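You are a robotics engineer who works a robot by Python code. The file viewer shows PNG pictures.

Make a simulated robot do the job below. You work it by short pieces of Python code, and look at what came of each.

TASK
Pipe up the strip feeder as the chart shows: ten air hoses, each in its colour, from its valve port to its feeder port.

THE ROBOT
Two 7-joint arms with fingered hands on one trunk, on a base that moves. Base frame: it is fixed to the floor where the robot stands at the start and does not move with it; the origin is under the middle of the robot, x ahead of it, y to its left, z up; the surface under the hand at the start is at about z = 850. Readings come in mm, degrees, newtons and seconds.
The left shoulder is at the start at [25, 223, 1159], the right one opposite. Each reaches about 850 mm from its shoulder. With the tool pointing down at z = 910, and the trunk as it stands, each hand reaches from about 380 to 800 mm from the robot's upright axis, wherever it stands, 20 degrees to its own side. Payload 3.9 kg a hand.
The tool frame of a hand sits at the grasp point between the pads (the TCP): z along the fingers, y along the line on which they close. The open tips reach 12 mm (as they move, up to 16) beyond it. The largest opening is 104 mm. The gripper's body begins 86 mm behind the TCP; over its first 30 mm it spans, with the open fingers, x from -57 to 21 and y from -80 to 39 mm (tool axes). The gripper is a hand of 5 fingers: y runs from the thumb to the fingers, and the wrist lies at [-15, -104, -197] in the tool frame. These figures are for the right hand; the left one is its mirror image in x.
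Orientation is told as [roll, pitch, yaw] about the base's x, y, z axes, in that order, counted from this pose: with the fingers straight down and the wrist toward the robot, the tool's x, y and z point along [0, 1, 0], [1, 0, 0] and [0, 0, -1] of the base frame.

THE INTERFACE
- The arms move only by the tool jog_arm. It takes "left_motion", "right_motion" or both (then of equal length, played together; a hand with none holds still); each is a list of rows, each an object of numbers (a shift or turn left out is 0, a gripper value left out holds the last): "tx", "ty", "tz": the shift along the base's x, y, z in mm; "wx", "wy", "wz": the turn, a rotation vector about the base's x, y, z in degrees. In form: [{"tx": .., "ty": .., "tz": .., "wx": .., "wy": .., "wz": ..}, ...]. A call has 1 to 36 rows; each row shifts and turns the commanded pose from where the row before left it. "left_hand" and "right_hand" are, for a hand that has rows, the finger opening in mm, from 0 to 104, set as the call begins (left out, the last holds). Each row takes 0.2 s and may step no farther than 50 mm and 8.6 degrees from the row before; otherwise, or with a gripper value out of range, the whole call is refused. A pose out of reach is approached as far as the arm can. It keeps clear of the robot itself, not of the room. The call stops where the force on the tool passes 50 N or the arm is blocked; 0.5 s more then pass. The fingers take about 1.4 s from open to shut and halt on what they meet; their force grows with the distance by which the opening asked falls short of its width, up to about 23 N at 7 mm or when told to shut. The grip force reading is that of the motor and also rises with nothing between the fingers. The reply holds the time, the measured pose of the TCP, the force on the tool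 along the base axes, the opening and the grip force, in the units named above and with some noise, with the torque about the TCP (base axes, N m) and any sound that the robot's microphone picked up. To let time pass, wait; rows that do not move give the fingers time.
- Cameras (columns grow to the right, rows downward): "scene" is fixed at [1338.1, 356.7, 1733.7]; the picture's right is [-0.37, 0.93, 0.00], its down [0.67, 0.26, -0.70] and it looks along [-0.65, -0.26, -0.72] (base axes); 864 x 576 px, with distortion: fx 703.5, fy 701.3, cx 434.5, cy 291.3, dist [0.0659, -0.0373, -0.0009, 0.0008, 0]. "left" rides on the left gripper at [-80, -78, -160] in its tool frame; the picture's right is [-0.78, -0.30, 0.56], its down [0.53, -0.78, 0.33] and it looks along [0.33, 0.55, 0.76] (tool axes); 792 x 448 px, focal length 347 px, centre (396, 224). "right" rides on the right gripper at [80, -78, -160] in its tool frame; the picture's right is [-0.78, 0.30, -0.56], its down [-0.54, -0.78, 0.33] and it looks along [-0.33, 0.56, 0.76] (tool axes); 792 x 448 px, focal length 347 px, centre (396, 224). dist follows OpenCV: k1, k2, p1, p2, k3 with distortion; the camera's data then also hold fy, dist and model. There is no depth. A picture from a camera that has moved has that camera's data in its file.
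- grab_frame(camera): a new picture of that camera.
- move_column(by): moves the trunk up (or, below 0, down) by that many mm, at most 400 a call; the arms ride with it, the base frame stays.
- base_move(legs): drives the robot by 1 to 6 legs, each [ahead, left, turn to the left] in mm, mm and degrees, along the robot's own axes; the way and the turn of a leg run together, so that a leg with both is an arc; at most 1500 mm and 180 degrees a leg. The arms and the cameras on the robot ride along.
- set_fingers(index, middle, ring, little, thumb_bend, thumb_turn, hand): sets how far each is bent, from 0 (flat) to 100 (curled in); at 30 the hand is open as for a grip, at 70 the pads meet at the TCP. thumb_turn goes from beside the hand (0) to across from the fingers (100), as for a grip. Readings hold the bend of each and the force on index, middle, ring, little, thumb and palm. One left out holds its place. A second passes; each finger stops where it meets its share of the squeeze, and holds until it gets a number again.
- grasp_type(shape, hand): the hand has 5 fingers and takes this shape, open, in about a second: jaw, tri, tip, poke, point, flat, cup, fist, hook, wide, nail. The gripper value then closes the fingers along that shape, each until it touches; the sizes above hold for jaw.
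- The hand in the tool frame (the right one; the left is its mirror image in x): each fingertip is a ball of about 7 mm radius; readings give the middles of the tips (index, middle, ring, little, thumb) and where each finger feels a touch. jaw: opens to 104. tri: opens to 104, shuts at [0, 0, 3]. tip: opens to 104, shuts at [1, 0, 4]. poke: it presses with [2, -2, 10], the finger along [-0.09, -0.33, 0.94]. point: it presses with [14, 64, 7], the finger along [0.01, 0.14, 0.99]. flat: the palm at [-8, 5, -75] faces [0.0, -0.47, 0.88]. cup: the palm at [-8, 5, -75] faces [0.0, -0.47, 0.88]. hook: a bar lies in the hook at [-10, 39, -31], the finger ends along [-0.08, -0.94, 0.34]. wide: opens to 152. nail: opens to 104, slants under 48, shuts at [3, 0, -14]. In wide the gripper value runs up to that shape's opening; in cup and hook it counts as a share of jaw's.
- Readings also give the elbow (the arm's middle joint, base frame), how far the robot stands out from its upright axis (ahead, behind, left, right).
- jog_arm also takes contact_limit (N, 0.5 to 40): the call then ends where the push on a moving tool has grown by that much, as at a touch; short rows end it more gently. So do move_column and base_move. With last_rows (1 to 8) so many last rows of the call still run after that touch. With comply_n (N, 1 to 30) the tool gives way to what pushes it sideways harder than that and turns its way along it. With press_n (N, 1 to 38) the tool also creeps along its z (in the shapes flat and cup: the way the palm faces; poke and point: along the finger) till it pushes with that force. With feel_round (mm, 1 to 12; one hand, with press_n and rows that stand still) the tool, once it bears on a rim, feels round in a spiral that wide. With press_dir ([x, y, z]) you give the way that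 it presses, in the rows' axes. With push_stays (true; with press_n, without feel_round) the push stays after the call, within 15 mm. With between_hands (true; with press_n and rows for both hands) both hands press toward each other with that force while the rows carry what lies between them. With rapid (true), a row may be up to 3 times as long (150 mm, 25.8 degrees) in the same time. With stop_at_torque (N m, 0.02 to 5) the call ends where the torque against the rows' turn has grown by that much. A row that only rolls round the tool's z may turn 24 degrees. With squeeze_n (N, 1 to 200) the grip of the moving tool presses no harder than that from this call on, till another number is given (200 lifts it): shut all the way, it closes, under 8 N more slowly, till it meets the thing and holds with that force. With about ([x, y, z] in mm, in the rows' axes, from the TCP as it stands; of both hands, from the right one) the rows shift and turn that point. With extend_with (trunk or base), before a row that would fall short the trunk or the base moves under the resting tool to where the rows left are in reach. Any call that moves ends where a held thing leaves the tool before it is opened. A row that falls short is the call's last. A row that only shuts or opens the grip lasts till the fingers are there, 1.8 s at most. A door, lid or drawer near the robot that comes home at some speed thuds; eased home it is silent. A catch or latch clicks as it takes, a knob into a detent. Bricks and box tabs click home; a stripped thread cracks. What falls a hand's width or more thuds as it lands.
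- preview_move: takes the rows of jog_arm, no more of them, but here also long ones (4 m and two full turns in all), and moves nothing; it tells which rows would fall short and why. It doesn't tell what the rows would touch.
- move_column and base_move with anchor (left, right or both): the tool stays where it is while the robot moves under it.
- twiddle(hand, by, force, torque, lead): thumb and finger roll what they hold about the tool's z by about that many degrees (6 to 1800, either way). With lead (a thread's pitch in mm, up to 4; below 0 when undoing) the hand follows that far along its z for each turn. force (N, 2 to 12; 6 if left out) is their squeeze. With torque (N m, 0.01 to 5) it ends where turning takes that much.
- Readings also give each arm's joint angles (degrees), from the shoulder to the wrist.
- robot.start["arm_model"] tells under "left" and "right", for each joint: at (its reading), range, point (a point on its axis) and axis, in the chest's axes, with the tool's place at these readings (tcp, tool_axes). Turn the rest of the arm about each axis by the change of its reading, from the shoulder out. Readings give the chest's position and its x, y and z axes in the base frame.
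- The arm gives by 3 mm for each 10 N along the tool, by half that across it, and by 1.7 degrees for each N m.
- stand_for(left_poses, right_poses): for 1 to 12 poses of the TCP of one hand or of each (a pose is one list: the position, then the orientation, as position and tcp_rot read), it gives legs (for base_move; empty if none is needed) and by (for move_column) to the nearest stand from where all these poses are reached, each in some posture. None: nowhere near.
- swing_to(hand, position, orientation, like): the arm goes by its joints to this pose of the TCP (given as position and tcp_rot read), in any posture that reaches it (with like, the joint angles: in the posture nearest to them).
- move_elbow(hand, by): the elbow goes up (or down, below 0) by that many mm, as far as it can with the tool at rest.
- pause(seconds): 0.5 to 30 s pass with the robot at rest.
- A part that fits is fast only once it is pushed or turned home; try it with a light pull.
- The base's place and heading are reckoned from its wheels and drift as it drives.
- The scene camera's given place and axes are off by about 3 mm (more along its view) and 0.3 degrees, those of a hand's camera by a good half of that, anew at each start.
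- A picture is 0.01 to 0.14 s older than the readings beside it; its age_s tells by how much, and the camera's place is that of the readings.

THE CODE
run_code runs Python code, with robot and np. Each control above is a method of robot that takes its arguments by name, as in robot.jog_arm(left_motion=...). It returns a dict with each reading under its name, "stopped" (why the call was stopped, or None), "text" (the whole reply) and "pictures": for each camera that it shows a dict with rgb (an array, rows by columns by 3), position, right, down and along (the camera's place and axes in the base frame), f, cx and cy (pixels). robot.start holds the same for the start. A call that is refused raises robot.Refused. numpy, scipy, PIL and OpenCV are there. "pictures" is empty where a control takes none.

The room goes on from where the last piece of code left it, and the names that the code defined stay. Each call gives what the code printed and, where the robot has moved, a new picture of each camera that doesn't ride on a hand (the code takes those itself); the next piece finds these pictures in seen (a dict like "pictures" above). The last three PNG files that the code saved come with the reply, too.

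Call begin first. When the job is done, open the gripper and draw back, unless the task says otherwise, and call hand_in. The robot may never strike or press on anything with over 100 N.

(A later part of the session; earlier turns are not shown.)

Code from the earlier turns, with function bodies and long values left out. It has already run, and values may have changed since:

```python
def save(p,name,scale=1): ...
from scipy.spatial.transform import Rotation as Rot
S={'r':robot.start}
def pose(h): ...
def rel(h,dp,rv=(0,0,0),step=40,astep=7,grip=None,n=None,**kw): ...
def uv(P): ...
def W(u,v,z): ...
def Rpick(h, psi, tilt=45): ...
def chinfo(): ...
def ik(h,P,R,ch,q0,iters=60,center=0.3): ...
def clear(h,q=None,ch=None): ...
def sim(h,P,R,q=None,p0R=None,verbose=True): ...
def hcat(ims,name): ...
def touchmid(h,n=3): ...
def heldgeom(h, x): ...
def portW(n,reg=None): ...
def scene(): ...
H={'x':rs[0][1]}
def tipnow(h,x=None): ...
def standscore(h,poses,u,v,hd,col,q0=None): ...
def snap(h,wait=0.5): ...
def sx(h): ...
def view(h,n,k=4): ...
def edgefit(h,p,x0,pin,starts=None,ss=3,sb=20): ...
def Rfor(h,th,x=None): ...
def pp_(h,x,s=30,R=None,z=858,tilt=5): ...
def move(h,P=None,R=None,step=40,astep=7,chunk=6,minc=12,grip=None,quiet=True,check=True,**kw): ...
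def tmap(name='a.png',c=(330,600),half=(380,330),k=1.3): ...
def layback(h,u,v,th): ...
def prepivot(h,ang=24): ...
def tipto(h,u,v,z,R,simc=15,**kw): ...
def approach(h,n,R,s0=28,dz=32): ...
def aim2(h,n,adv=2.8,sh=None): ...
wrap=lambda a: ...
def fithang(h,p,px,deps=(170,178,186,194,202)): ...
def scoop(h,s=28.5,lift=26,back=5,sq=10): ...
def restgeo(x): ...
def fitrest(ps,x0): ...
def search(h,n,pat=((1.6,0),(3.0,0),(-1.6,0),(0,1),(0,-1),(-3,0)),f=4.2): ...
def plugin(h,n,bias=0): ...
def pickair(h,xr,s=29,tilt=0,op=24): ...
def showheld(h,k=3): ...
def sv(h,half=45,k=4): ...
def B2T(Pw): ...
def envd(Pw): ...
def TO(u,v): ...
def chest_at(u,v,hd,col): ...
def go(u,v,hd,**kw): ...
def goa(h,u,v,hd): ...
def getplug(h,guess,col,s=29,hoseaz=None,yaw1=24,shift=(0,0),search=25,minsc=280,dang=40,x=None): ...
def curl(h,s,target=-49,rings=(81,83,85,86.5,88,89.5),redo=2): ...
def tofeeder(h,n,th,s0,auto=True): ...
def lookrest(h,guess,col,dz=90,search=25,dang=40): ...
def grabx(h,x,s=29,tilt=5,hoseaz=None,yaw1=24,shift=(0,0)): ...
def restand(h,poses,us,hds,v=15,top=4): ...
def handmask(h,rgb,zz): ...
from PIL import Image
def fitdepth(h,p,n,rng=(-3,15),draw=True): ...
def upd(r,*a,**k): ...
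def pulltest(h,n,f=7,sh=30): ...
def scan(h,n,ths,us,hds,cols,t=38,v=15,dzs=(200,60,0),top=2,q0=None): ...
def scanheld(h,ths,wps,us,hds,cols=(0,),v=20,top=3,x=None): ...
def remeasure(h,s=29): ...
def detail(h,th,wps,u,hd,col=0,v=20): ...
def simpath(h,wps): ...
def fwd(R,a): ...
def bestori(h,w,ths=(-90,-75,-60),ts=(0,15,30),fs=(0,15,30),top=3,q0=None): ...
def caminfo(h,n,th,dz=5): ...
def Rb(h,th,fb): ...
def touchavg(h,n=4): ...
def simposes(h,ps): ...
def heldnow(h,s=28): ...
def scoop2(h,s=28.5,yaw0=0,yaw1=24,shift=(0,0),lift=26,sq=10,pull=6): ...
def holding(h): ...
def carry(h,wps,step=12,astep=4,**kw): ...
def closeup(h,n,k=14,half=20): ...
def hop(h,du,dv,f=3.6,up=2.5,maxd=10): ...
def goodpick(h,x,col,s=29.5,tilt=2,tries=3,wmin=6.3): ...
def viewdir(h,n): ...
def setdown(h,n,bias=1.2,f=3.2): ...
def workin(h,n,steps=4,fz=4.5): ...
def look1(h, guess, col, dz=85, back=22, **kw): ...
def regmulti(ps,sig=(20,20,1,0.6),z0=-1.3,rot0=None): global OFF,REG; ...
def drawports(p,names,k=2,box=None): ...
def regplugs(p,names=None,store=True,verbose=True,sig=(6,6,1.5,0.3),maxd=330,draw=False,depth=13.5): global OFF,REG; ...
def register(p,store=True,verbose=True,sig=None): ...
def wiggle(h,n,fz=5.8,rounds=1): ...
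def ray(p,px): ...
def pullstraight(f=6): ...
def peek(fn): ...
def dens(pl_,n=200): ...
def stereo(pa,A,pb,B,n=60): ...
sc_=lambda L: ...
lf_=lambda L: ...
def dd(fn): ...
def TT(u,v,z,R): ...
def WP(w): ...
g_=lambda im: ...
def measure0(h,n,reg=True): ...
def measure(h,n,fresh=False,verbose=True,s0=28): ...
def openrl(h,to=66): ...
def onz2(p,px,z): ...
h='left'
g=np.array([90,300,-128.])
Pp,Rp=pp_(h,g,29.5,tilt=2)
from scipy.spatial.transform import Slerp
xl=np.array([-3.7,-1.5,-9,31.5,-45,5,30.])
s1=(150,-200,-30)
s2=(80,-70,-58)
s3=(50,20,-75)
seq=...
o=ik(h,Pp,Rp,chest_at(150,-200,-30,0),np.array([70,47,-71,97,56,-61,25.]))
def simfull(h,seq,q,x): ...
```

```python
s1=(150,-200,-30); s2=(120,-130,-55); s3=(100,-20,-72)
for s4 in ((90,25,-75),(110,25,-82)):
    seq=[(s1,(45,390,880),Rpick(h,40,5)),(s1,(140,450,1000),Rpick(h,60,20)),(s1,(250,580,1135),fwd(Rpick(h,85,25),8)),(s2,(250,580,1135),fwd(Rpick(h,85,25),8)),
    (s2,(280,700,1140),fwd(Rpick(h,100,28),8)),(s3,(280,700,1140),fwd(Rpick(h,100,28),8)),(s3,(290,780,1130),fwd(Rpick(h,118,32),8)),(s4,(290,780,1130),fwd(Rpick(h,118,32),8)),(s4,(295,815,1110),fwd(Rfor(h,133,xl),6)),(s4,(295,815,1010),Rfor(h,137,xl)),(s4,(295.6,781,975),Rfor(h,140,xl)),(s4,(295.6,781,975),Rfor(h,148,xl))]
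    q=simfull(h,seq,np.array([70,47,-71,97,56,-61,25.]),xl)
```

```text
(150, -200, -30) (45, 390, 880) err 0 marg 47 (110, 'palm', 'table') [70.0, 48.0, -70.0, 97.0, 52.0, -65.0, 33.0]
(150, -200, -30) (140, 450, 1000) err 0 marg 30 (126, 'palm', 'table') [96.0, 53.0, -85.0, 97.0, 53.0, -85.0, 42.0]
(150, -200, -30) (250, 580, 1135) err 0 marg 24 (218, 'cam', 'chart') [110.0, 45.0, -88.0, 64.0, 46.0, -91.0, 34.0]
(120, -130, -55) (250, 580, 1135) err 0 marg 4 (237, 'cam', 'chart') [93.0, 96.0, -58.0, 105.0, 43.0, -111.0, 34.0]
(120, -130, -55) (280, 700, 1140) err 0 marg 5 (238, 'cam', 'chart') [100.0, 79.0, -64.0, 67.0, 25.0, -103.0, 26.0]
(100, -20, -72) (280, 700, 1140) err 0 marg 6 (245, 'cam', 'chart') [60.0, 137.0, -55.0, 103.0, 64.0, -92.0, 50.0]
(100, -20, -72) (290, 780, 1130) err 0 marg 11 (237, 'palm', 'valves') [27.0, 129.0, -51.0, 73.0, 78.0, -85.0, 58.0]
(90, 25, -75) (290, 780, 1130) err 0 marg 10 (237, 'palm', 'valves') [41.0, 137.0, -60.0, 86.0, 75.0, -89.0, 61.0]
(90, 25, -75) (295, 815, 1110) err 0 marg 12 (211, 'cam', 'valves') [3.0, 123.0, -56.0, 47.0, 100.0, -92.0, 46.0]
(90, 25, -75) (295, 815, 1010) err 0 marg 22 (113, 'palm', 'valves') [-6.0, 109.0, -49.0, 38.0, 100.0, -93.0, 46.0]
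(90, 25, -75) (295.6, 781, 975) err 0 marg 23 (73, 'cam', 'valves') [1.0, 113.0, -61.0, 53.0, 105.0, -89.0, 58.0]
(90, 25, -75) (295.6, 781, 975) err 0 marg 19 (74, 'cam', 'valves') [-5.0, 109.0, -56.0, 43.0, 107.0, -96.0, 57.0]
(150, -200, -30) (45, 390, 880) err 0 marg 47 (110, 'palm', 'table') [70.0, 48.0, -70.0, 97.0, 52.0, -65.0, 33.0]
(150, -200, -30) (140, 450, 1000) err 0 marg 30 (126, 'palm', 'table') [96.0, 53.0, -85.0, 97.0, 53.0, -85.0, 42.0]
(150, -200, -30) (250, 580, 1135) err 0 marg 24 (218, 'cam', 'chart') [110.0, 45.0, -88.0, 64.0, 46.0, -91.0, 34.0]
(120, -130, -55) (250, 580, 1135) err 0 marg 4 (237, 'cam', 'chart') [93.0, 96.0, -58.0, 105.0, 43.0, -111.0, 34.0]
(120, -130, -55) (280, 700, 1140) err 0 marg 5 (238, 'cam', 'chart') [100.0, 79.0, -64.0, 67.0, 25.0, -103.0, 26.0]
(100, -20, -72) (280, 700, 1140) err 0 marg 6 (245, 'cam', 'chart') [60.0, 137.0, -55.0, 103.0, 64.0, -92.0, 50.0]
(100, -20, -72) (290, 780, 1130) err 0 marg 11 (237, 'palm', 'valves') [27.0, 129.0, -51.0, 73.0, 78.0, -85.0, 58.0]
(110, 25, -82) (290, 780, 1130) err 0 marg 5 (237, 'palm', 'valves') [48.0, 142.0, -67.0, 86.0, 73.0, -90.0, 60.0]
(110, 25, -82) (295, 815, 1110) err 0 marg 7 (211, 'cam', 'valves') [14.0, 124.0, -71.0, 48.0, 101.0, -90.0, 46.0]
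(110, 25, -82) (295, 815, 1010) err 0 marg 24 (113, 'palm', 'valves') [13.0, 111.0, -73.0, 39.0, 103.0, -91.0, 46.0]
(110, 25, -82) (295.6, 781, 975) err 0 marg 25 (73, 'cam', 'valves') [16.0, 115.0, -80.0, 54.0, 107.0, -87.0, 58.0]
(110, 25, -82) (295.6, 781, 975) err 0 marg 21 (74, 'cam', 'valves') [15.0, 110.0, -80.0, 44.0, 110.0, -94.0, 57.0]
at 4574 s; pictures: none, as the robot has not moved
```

```python
go(170,-200,-30)
Pp,Rp=pp_(h,g,29.5,tilt=2)
print(sim(h,Pp+np.array([0,0,200]),Rp))
move(h,Pp+np.array([0,0,200]),Rp)
x,xr=lookrest(h,g,'red')
print(x,xr,S['r']['left_joint angles']); save(snap(h),'b.png')
```

```text
drive clearance (207, 'left', 'tcp', 'press') (248, 'right', 'tcp', 'chart')
base u,v [ 197.1 -220.3] head -52.3
sim err 0 marg 11 (258, 'palm', 'table') [ 96.  57. -78. 114.  67. -81.  52.]
(array([ 96.2,  57.2, -78.1, 113.9,  67.3, -81.1,  51.7]), np.float64(1.911874967259125e-13), (258, 'palm', 'table'))
[(215, [89.0, 305.0, -119.0, 7.0, 45.0]), (213, [88.0, 305.0, -121.0, 0.0, 1.0]), (213, [88.0, 305.0, -121.0, 0.0, 1.0])]
flat [  88.9  304.2 -122.4] 679 rest [  88.8  305.3 -119.1    6.8   44.8]
[  88.9  304.2 -122.4] [  88.8  305.3 -119.1    6.8   44.8] [85.0, 59.8, -81.8, 109.4, 59.3, -66.8, 50.3]
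at 4590 s; pictures: scene, a.png, b.png
```

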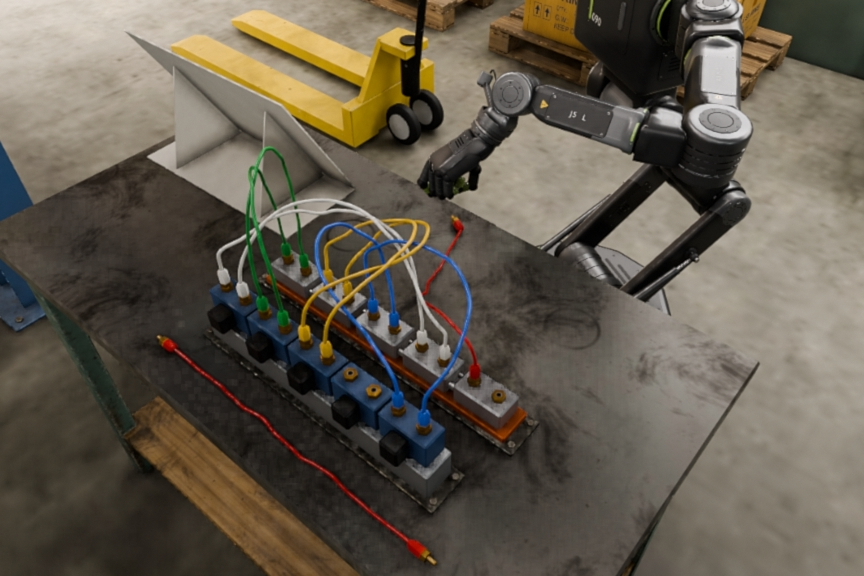

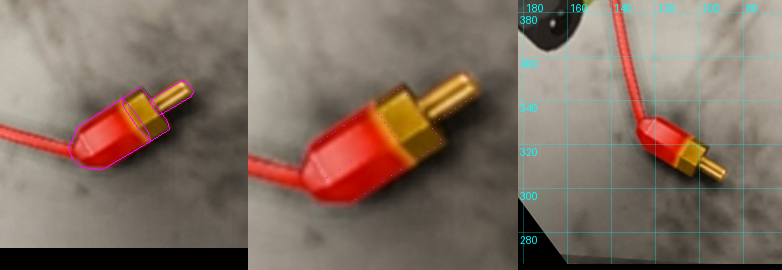

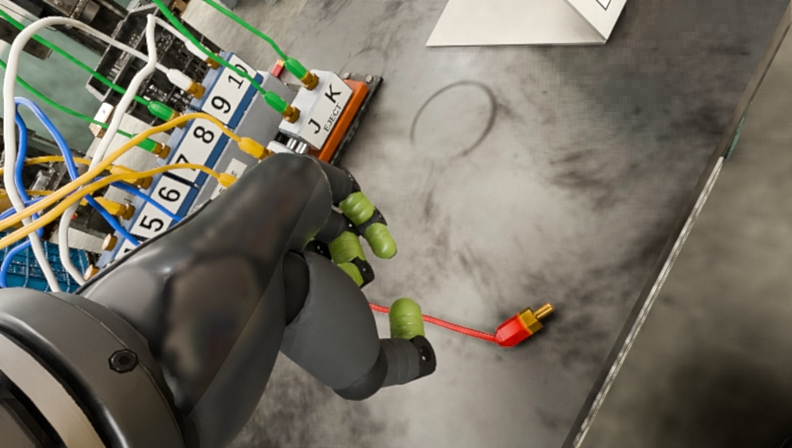

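```python
ok,x=goodpick(h,np.array([88.8,304.8,-120.7]),'red',tilt=2)
print(ok,x)
if ok:
    P,R=pose(h); print(B2T(P))
    r=rel(h,W(-45,12,2)-W(0,0,0),step=10,contact_limit=2.5); print(r['stopped'],r['left_force'])
    r=rel(h,W(-40,22,0)-W(0,0,0),step=8,contact_limit=2.5); print(r['stopped'],r['left_force'],r['left_finger forces'])
    print(B2T(pose(h)[0])); save(snap(h),'b.png'); tmap(c=(200,480),half=(260,220),k=2)
```

```text
idx [ -3.7   9.  -13.1] mid [  8.5  -2.7 -58.6] thumb [ -2.8 -13.9 -14.4] touch [[-3.0, 5.3, -12.5], None, None, None, [-2.6, -8.5, -11.7]] ff [20.0, 0.0, 0.0, 0.0, 21.0, 0.0] w 6.2 F [-0.6, -1.0, -0.3] pos [115.7 321.1 852.2]
w 6.2 pin [ -3.   -1.9 -12.2]
STOPPED: stopped in row 4 (left hand): the force on the tool changed by as much as was asked; the commanded pose now lies on the row's line, as far along as the tool got
[(215, [86.0, 306.0, -119.0, 0.0, 44.0]), (215, [86.0, 306.0, -119.0, 0.0, 44.0]), (214, [86.0, 306.0, -118.0, 0.0, 44.0])]
flat [  86.   305.7 -120.5] 678 rest [  85.6  306.3 -118.6    0.    43.7]
  idx [ -3.    9.4 -14.3] mid [  8.1  -1.9 -58.9] thumb [ -3.8 -13.2 -15.2] touch [[-2.4, 6.2, -12.6], None, None, None, [-3.0, -8.2, -13.5]] ff [21.0, 0.0, 0.1, 0.0, 20.8, 0.0] w 8.0 F [-0.7, -0.4, -1.3] pos [113.5 321.1 851.8]
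w 8.0 pin [ -2.7  -1.  -13.1]
True [  85.6  306.3 -118.6]
[132.  341.6 852.7]
None [0.1, -0.5, -1.1]
None [-0.6, -0.5, -0.1] [21.3, 0.1, 0.0, 0.0, 20.9, 0.0]
[ 50.5 382.9 853.6]
at 4634 s; pictures: scene, b.png, a.png
```

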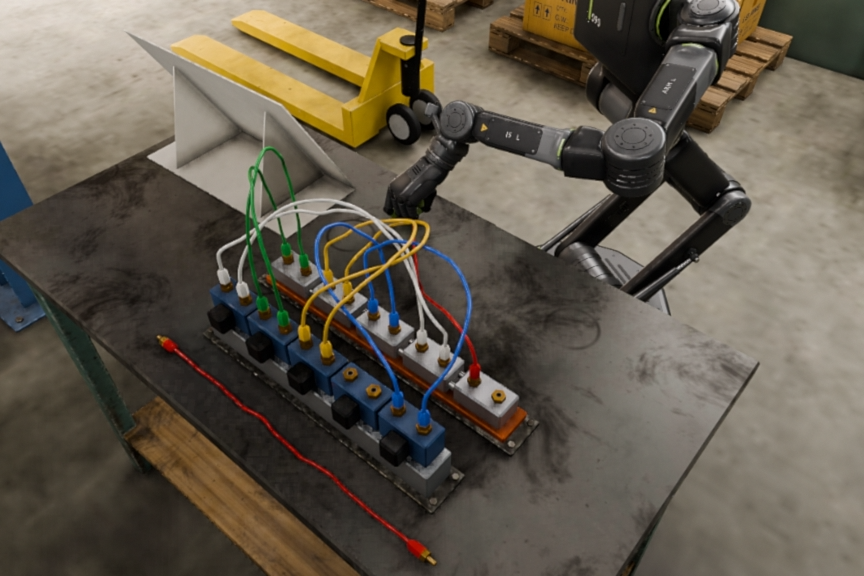

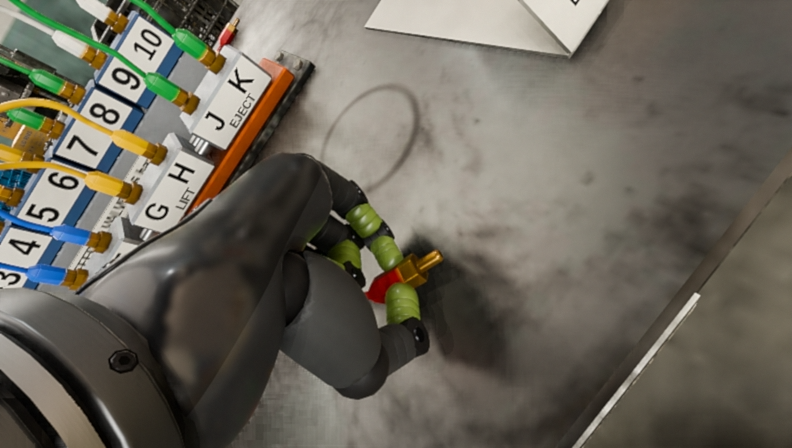

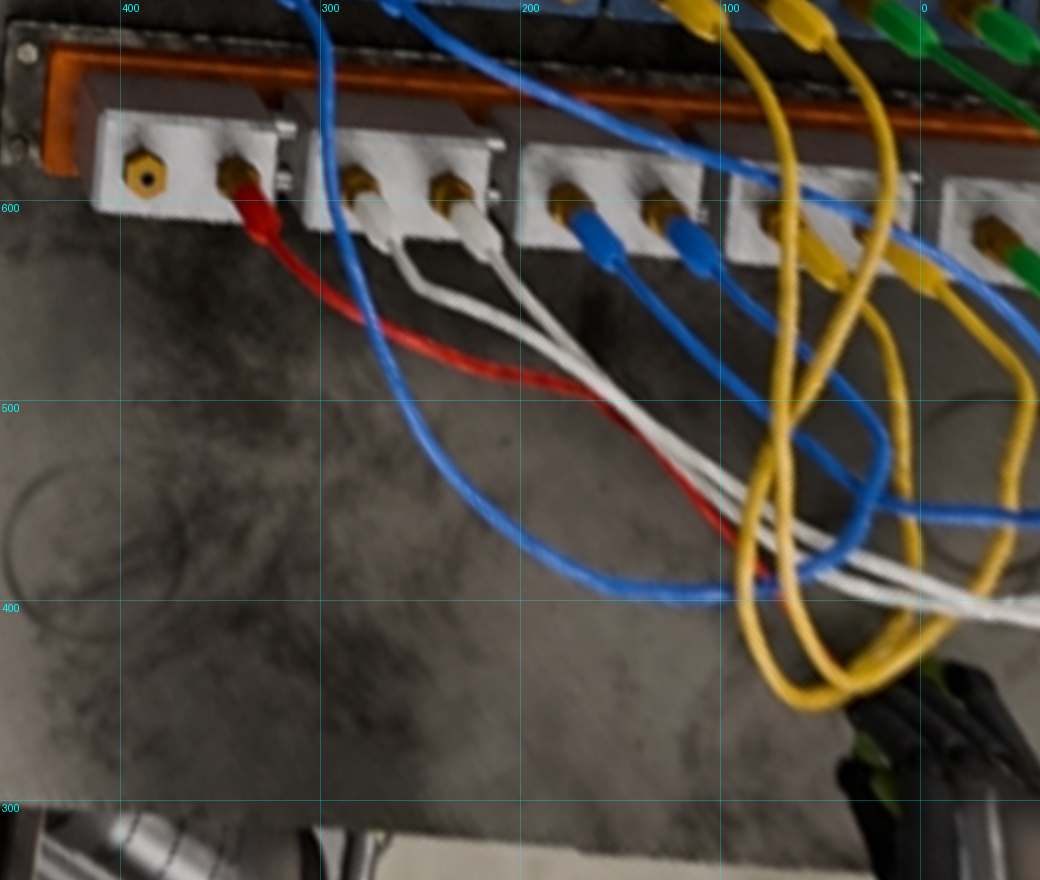

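```python
ok=scoop2(h,29.5,yaw0=-25)
print(ok,H['x'],S['r']['left_finger forces'],S['r']['left_bend'])
hcat([H['sv'],sv(h,k=4),showheld(h)],'a.png')
```

```text
held [-3.0, 1.0, -7.0, 27.0, -53.0, 5.0, 59.0] 211 [74.0, 100.0, 80.0, 60.0, 50.0, 100.0] [6.3, 0.0, 0.0, 0.0, 7.3, 0.0] [[23.2, -11.1, -18.4], [43.3, 23.2, -11.8]]
held [-3.0, 1.0, -8.0, 27.0, -52.0, 6.0, 60.0] 212 [74.0, 100.0, 80.0, 77.0, 50.0, 100.0] [7.1, 0.1, 0.0, 0.1, 8.1, 0.0] [[23.2, -11.1, -18.4], [37.2, -4.9, -21.0]]
 ring 81.5 [80.0, 80.0] ff 8.2 8.9 x [-4.0, 0.0, -8.0, 27.0, -49.0, 4.0, 0.0] 211
True [ -3.6   0.2  -8.3  26.8 -48.8   3.5   0.3] [8.2, 0.0, 0.0, 0.0, 8.8, 0.0] [74.0, 100.0, 80.0, 80.0, 50.0, 100.0]
at 4665 s; pictures: scene, a.png
```

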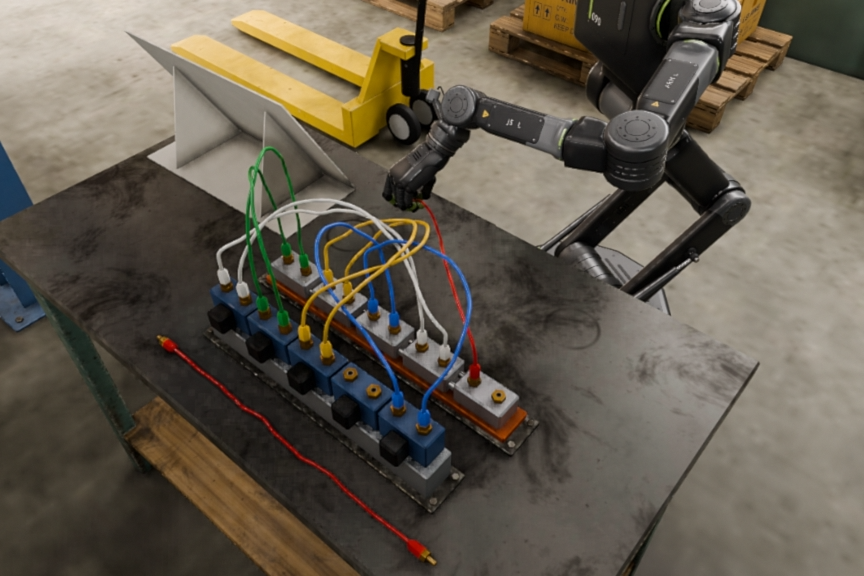

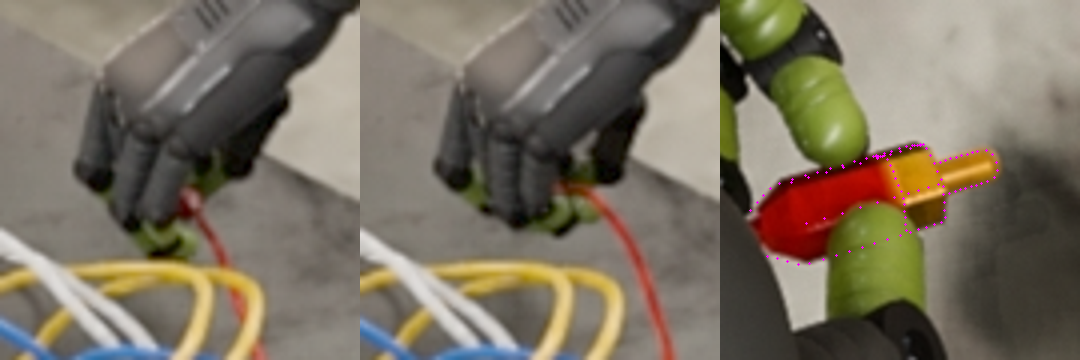

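```python
wps=[TT(90,400,895,Rpick(h,25,5)),TT(150,440,960,Rpick(h,50,15))]
simpath(h,wps)
ok=carry(h,wps); print(ok,S['r']['left_joint angles'])
heldnow(h,27)
ok=curl(h,27,target=-46,rings=(82,83.5,85)); print(ok,H['x'])
hcat([sv(h,k=4),showheld(h)],'a.png')
```

```text
[ 67. 376. 895.] sim err 0 marg 48 (103, 'palm', 'table') [ 81.  52. -82.  90.  72. -52.   8.]
[123. 421. 960.] sim err 0 marg 43 (156, 'palm', 'table') [ 88.  55. -81.  97.  55. -72.  34.]
[ 67. 376. 895.] ff 7.9 8.6 gap 24.6 (123, 'palm', 'table')
[123. 421. 960.] ff 7.9 8.5 gap 24.6 (192, 'palm', 'table')
True [92.4, 55.4, -86.4, 97.6, 56.4, -70.9, 35.9]
held [-3.0, 0.0, -8.0, 28.0, -48.0, 4.0, 60.0] 200 [74.0, 100.0, 80.0, 80.0, 50.0, 100.0] [8.0, 0.1, 0.0, 0.0, 8.6, 0.1] [[24.9, -12.7, -21.0], [37.8, -10.4, -27.3]]
 ring 82 [82.0, 81.0] ff 8.8 8.8 x [-3.0, -0.0, -9.0, 27.0, -46.0, 4.0, 0.0] 196
 ring 83.5 [83.0, 83.0] ff 9.1 9.0 x [-2.0, 0.0, -8.0, 28.0, -46.0, 4.0, 0.0] 197
True [ -2.2   0.1  -8.3  27.7 -45.9   4.3   0.4]
at 4683 s; pictures: scene, a.png
```

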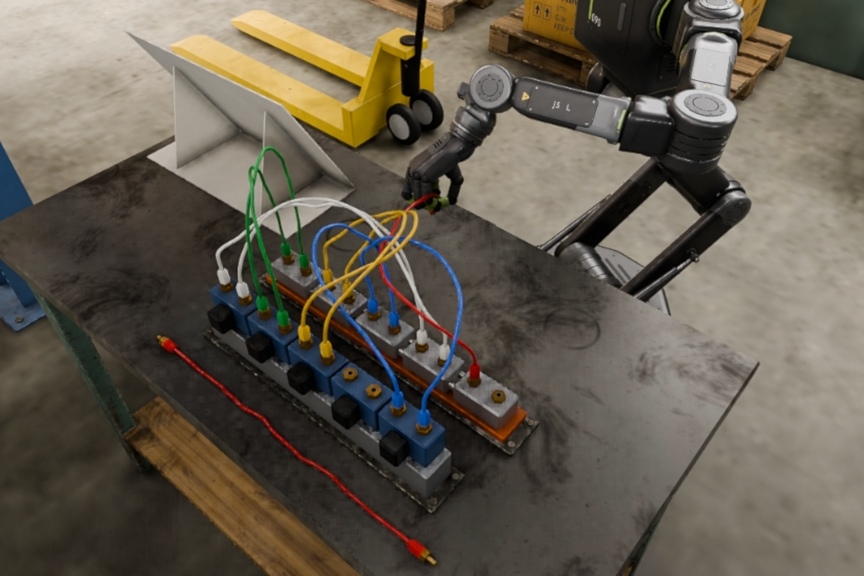

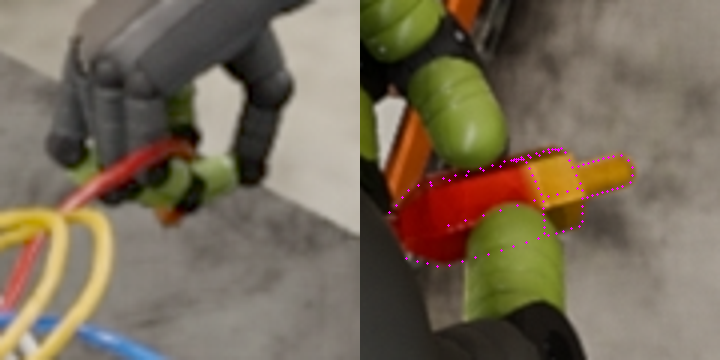

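```python
wps=[TT(170,390,970,Rpick(h,85,20)),TT(240,390,1020,Rpick(h,105,25))]
simpath(h,wps)
ok=carry(h,wps); print(ok,S['r']['left_joint angles'])
save(snap(h),'b.png'); ps=scene(); Image.fromarray(ps['rgb']).crop((190,80,590,450)).resize((1000,925),Image.LANCZOS).save('a.png')
```

```text
[147. 372. 970.] sim err 0 marg 12 (194, 'palm', 'table') [  98.   47.  -93.  104.   54. -103.   74.]
[ 217.  378. 1020.] sim err 0 marg 2 (219, 'cam', 'chart') [ 113.   48. -105.   99.   66. -113.   82.]
[147. 372. 970.] ff 9.2 8.8 gap 24.2 (201, 'palm', 'table')
[ 217.  378. 1020.] ff 9.2 8.9 gap 24.2 (226, 'cam', 'chart')
True [111.5, 48.3, -102.5, 99.7, 65.6, -114.9, 82.5]
at 4692 s; pictures: scene, b.png, a.png
```

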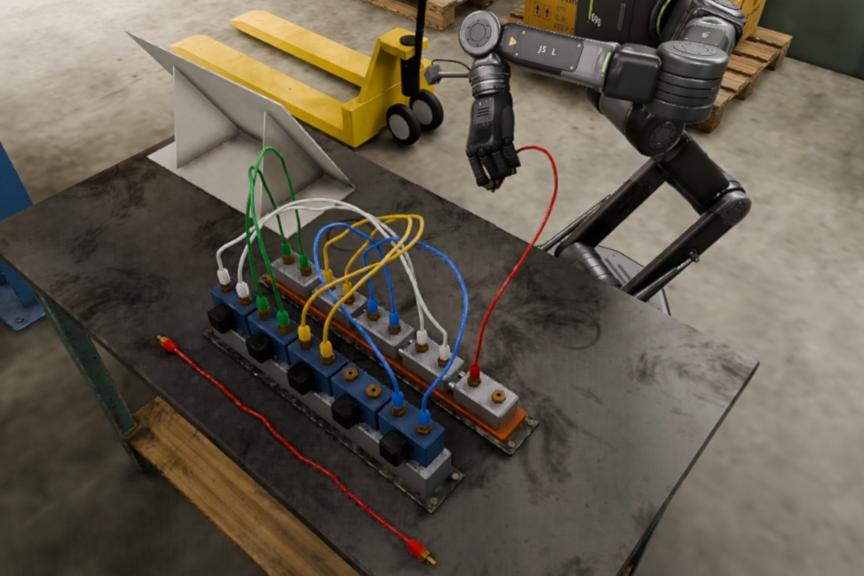

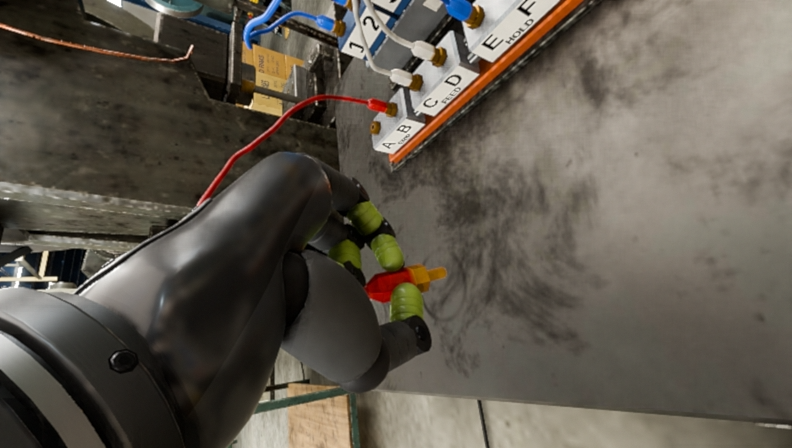

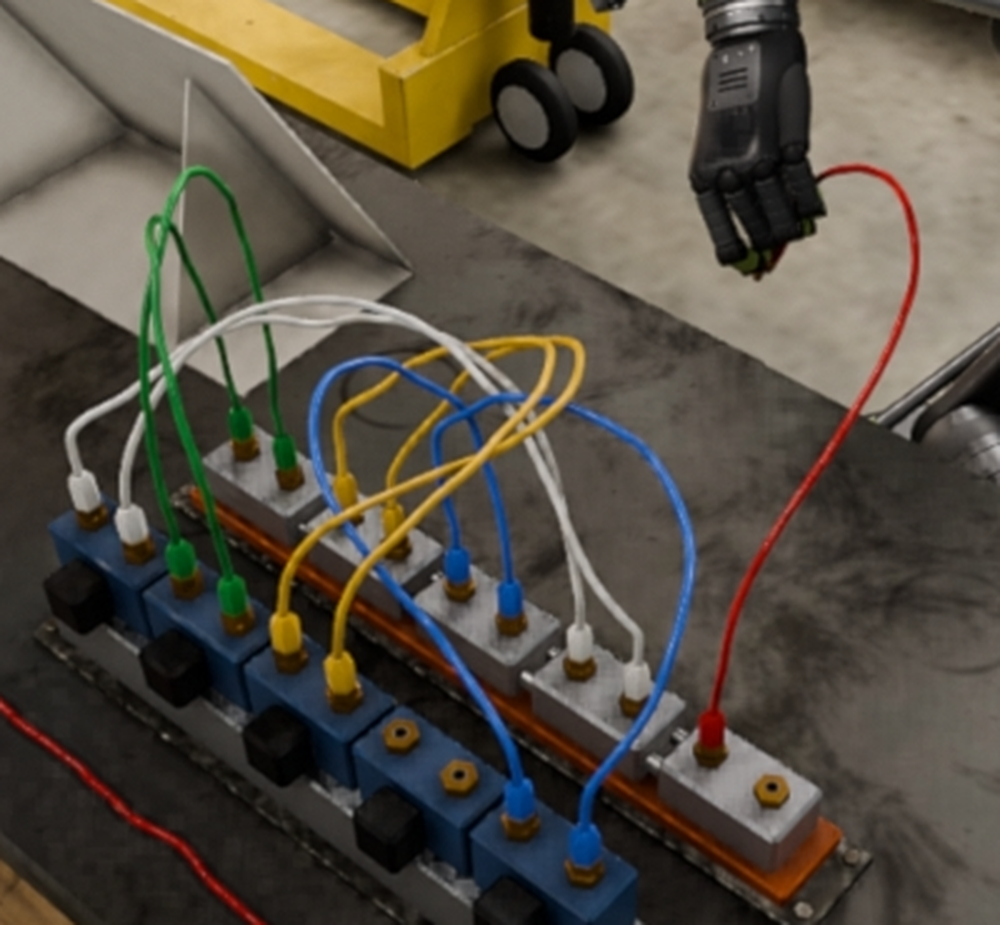

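```python
ok=carry(h,[TT(260,430,1030,fwd(Rpick(h,95,25),8))])
r=upd(robot.move_column(by=100)); print(r['stopped'],chinfo(),B2T(pose(h)[0]),holding(h))
wps=[TT(290,560,1160,fwd(Rpick(h,90,25),10))]
simpath(h,wps)
ok=carry(h,wps); print(ok,S['r']['left_joint angles'])
save(snap(h),'b.png')
```

```text
[ 234.  420. 1030.] ff 9.1 8.8 gap 24.2 (251, 'cam', 'chart')
chest local [ -27.    -2.8 1255.1] bow 0.2 [-372.0, 20.0] [553.0, 320.0, 544.0, 619.0]
None (array([ -27. ,   -2.8, 1255.1]), np.float64(0.18334448795203476)) [ 275.4  422.6 1146.9] True
[ 253.  552. 1160.] sim err 0 marg 12 (265, 'cam', 'chart') [ 94.  48. -80.  71.  36. -92.  43.]
[ 253.  552. 1160.] ff 8.9 8.9 gap 24.2 (275, 'cam', 'chart')
True [90.7, 47.1, -73.2, 70.9, 33.0, -93.8, 40.5]
at 4703 s; pictures: scene, b.png
```

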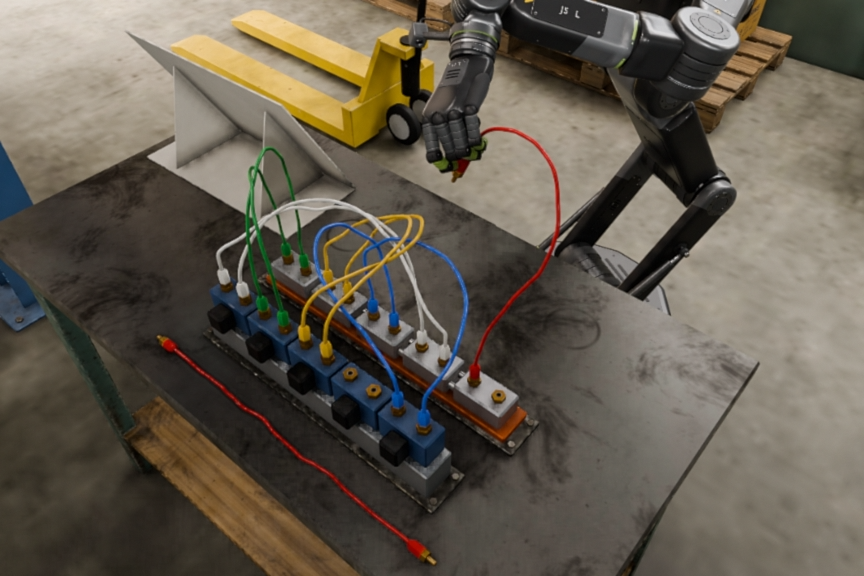

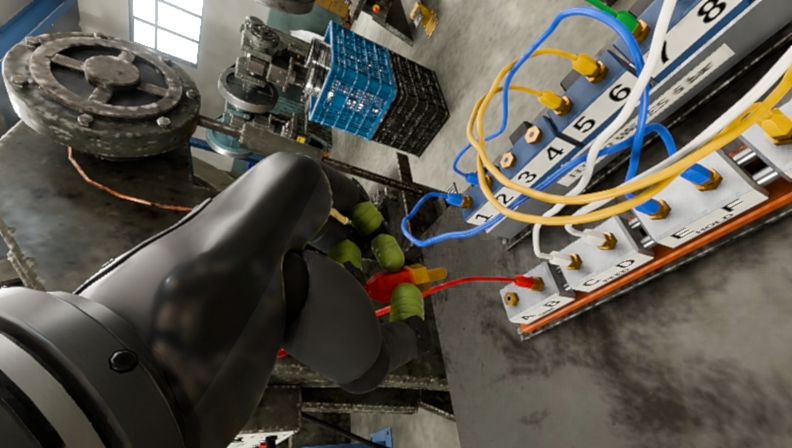

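```python
goa(h,130,-130,-52); print(holding(h),S['r']['left_joint angles'],B2T(pose(h)[0]),S['r']['stopped'])
wps=[TT(300,690,1160,fwd(Rpick(h,100,28),10))]
simpath(h,wps)
ok=carry(h,wps); print(ok,S['r']['left_joint angles'])
p=snap(h); print(regplugs(p,sig=(15,15,1.2,0.6),maxd=400)); save(p,'b.png')
```

```text
base u,v [ 145.9 -150.9] head -74.1
True [83.7, 98.8, -66.6, 112.3, 43.3, -104.4, 49.8] [ 313.7  548.1 1182. ] None
[ 252.  682. 1160.] sim err 0 marg 13 (267, 'cam', 'chart') [ 84.  78. -65.  73.  30. -97.  40.]
[ 252.  682. 1160.] ff 8.7 8.9 gap 24.2 (265, 'cam', 'chart')
True [83.5, 78.1, -64.3, 72.3, 29.3, -96.9, 39.7]
regplugs [-43.  -13.3  -4.2  -3.7] {'2': 91, '5': 167, '6': 162, 'B': 80, 'C': 103, 'D': 149, 'E': 204} {}
[-43.  -13.3  -4.2  -3.7]
at 4716 s; pictures: scene, b.png
```

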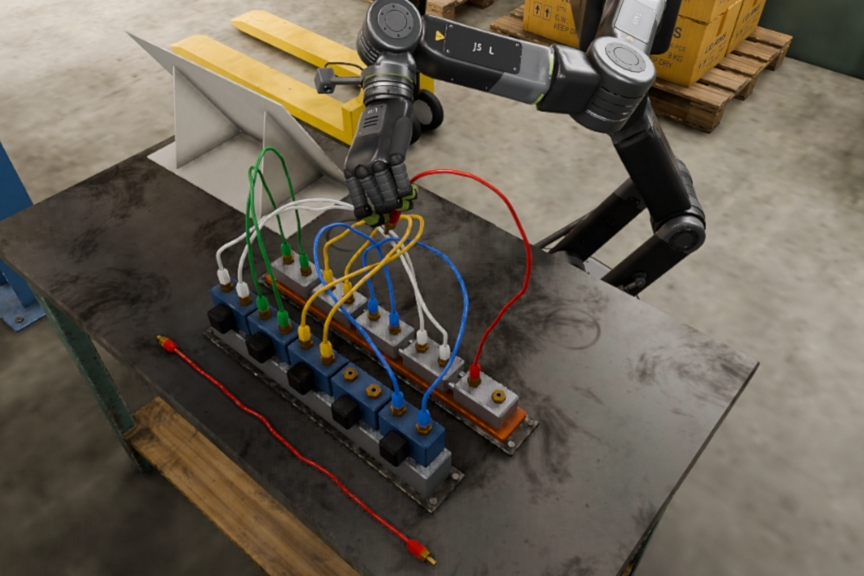

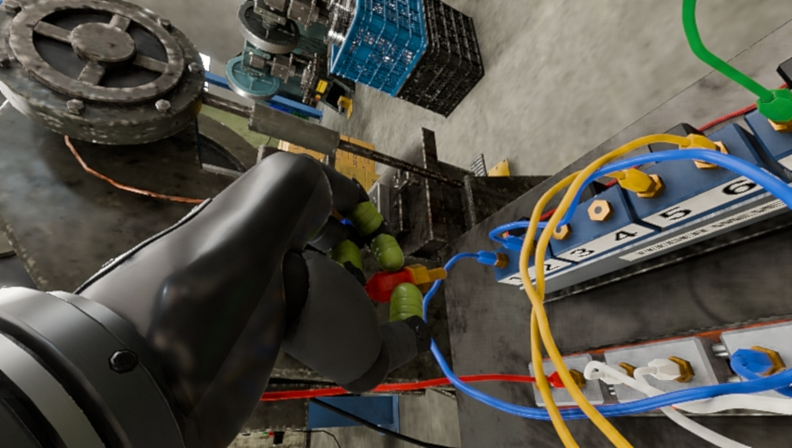

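```python
goa(h,105,-40,-68); print(holding(h),S['r']['left_joint angles'],B2T(pose(h)[0]),S['r']['stopped'])
wps=[TT(300,775,1160,fwd(Rpick(h,115,30),10))]
simpath(h,wps)
ok=carry(h,wps,contact_limit=6); print(ok,S['r']['left_joint angles'], B2T(np.array(S['r']['left_elbow'])) if 'left_elbow' in S['r'] else '')
p=snap(h); save(p,'b.png')
```

```text
base u,v [112.8 -59.8] head -89.1
True [83.8, 120.9, -70.4, 106.1, 43.2, -101.1, 49.2] [ 313.7  682.4 1182.3] None
[ 252.  766. 1160.] sim err 0 marg 13 (265, 'cam', 'chart') [  70.  104.  -60.   76.   39. -102.   51.]
[ 252.  766. 1160.] ff 8.7 8.7 gap 24.2 (268, 'palm', 'valves')
True [78.8, 103.7, -64.7, 76.8, 35.9, -103.3, 49.1] [ 359.   448.2 1275.2]
at 4730 s; pictures: scene, b.png
```

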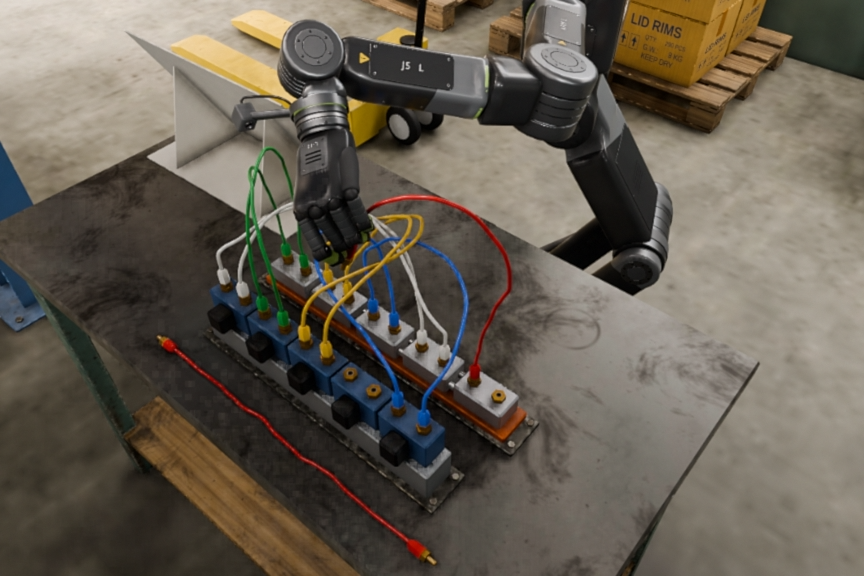

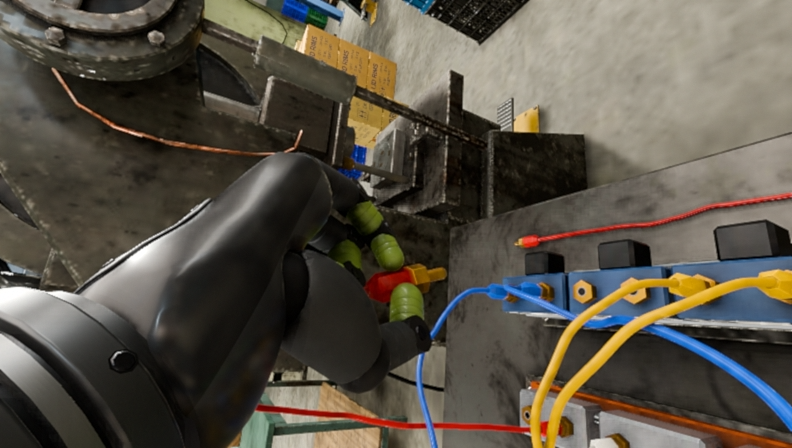

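```python
goa(h,95,22,-76); print(holding(h),S['r']['left_joint angles'],B2T(pose(h)[0]),S['r']['stopped'])
r=upd(robot.move_elbow(hand=h,by=100)); print(r['stopped'],r['left_joint angles'],B2T(np.array(r['left_elbow'])),holding(h))
wps=[TT(298,815,1155,fwd(Rfor(h,132),8)),TT(297,817,1100,fwd(Rfor(h,140),4)),TT(296,815,1010,Rfor(h,142)),TT(295.6,781,975,Rfor(h,143))]
simpath(h,wps)
```

```text
base u,v [89.9 -0.5] head -98.0
True [82.8, 127.7, -71.1, 95.6, 42.3, -105.8, 53.2] [ 312.3  762.8 1182.7] None
None [54.9, 134.5, -69.4, 95.6, 61.8, -89.1, 66.2] [ 363.3  439.9 1383.6] True
[ 248.  806. 1155.] sim err 0 marg 14 (251, 'cam', 'valves') [  24.  114.  -52.   55.   71. -101.   54.]
[ 246.  808. 1100.] sim err 0 marg 14 (202, 'cam', 'valves') [   8.  104.  -43.   39.   77. -101.   52.]
[ 246.  806. 1010.] sim err 0 marg 10 (112, 'palm', 'valves') [  19.   84.  -17.   23.   36. -105.   44.]
[247. 772. 975.] sim err 0 marg 21 (72, 'cam', 'valves') [-13. 100. -46.  44.  99. -90.  63.]
at 4737 s; pictures: scene
```

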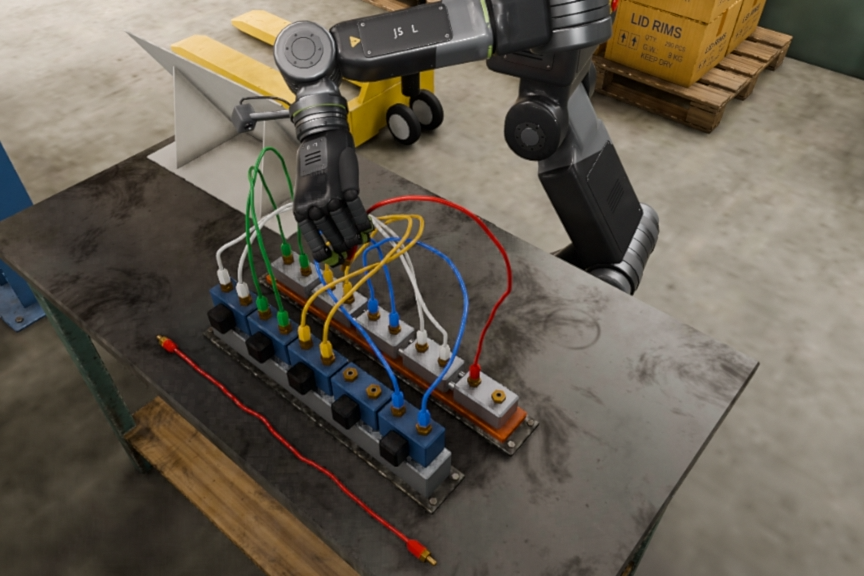

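```python
ok=carry(h,wps[:1],contact_limit=6); print(ok,S['r']['left_joint angles'],B2T(np.array(S['r']['left_elbow'])))
p=snap(h); print(B2T(p['position'])); print(regplugs(p,sig=(15,15,1.2,0.6),maxd=400)); save(p,'b.png')
drawports(p,['1','2','3','4','5','6','7','A','B'],k=2)
```

```text
[ 248.  806. 1155.] ff 8.8 8.6 gap 24.2 (250, 'cam', 'valves')
True [34.4, 111.2, -52.0, 55.5, 61.7, -105.7, 51.6] [ 256.   532.4 1345.4]
[ 129.   867.8 1247.3]
regplugs [-36.1 -10.5  -1.6  -3.6] {'1': 188, '2': 178, '5': 216, 'C': 187, 'D': 121} {'3': [-0.4, -0.2], 'A': [0.0, 0.1]}
[-36.1 -10.5  -1.7  -3.6]
at 4743 s; pictures: scene, b.png
```

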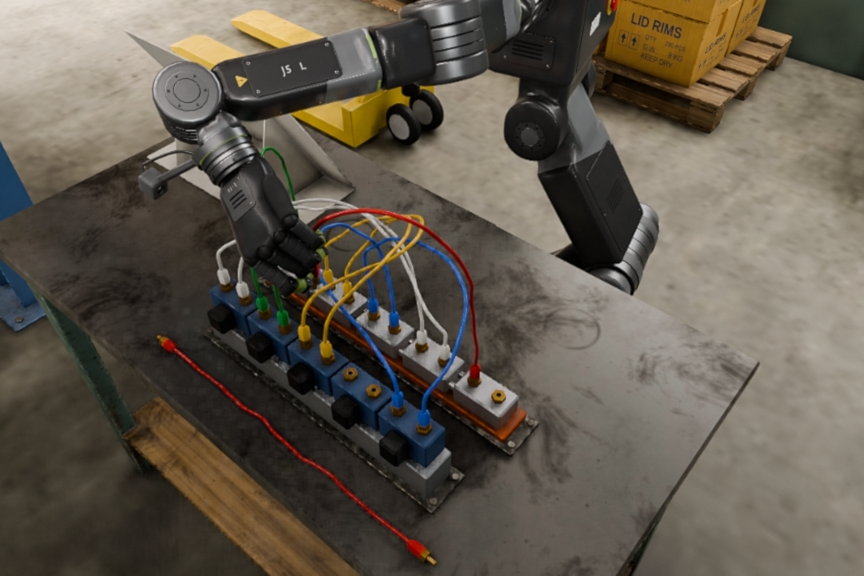

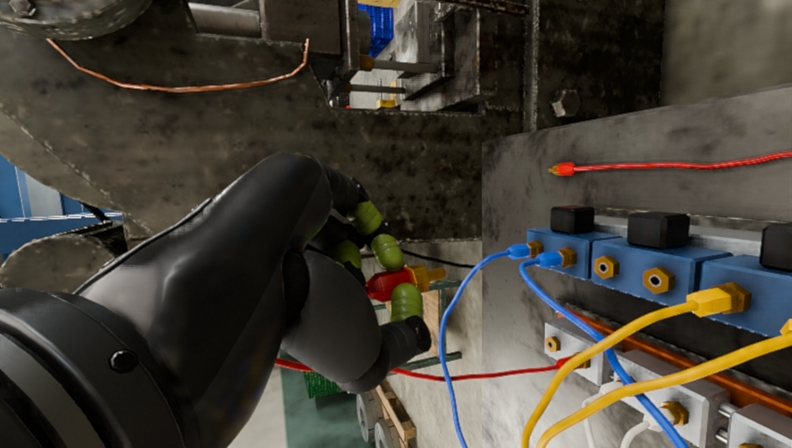

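```python
r=upd(robot.move_column(by=-95,contact_limit=8)); print(r['stopped'],r['left_force'],holding(h),r['left_joint angles'],chinfo())
p=snap(h); print(register(p,sig=(6,6,1.2,0.5))); heldnow(h,27.5)
print(uv(tipnow(h)[0]-portW('4')) if isinstance(tipnow(h),tuple) else uv(tipnow(h)-portW('4')))
save(p,'b.png')
```

```text
chest local [ -15.6    3.8 1149.2] bow 3.3 [-267.0, 125.0] [461.0, 388.0, 878.0, 618.0]
None [0.1, -1.2, -0.2] True [47.0, 111.3, -55.1, 56.4, 55.7, -107.8, 48.8] (array([ -15.6,    3.8, 1149.2]), np.float64(3.330683787154198))
reg [-36.3 -11.3  -0.1  -3.5] ['3', '4'] med res 0.04
[-36.3 -11.3  -0.1  -3.5]
held [-3.0, 1.0, -8.0, 28.0, -37.0, 5.0, 6.0] 189 [74.0, 100.0, 83.0, 83.0, 50.0, 100.0] [8.7, 0.0, 0.0, 0.1, 8.5, 0.0] [[24.3, -14.7, -26.5], [34.3, -12.3, -33.5]]
[-4.1 30.3 89.1]
at 4754 s; pictures: scene, b.png
```

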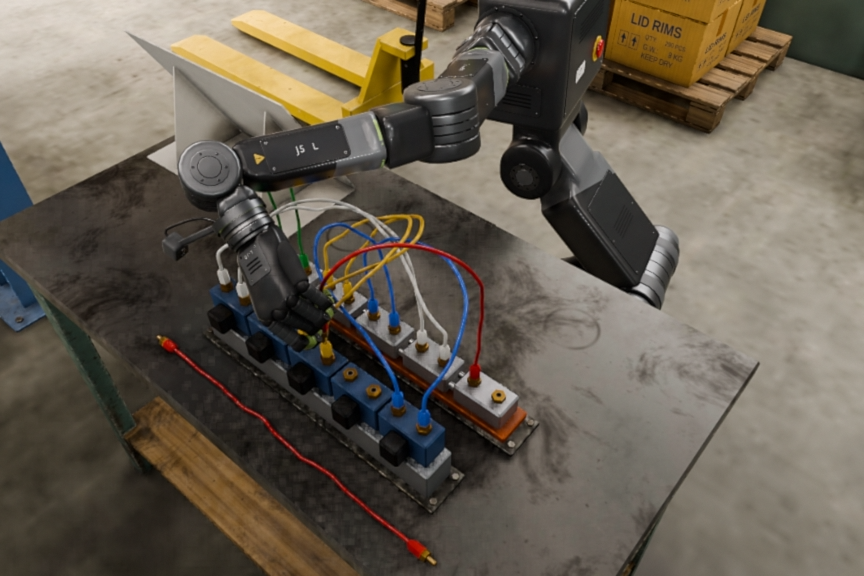

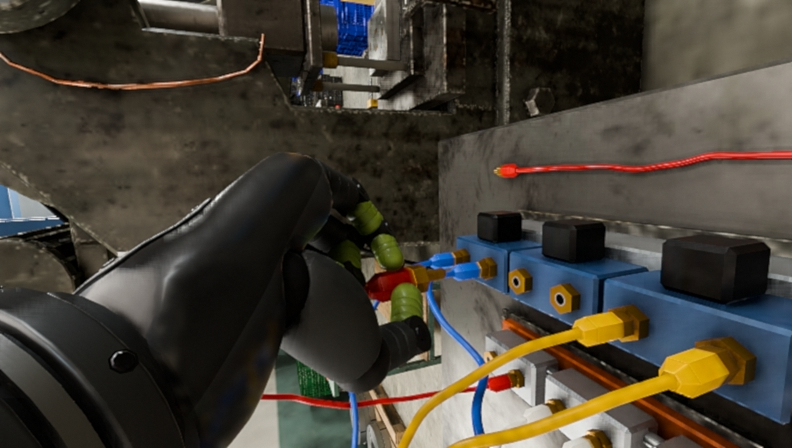

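```python
x_old=np.array([-2.2,0.1,-8.3,27.7,-45.9,4.3,0.4]); x_new=H['x'].copy()
p=snap(h); H['p']=p; pin=touchmid(h,4)[0]; print(pin)
rs=edgefit(h,p,x_old,pin,starts=[x_old,x_new,np.r_[x_old[:4],-52,4,0]])
for r_ in rs: print(round(-r_[0]),r_[1])
H['x']=x_old.copy(); i1=view(h,'4',k=6)[0]
H['x']=rs[0][1].copy(); i2=view(h,'4',k=6)[0]
hcat([g_(i1),g_(i2)],'a.png')
```

```text
[-2.4 -0.6 -8.2]
189 [ -2.5   0.7  -8.5  28.1 -37.    5.    6.7]
189 [ -2.8   0.6  -8.4  27.7 -37.5   4.7   6.3]
189 [ -2.9   0.6  -8.4  27.6 -37.5   4.8   6.3]
at 4761 s; pictures: scene, a.png
```

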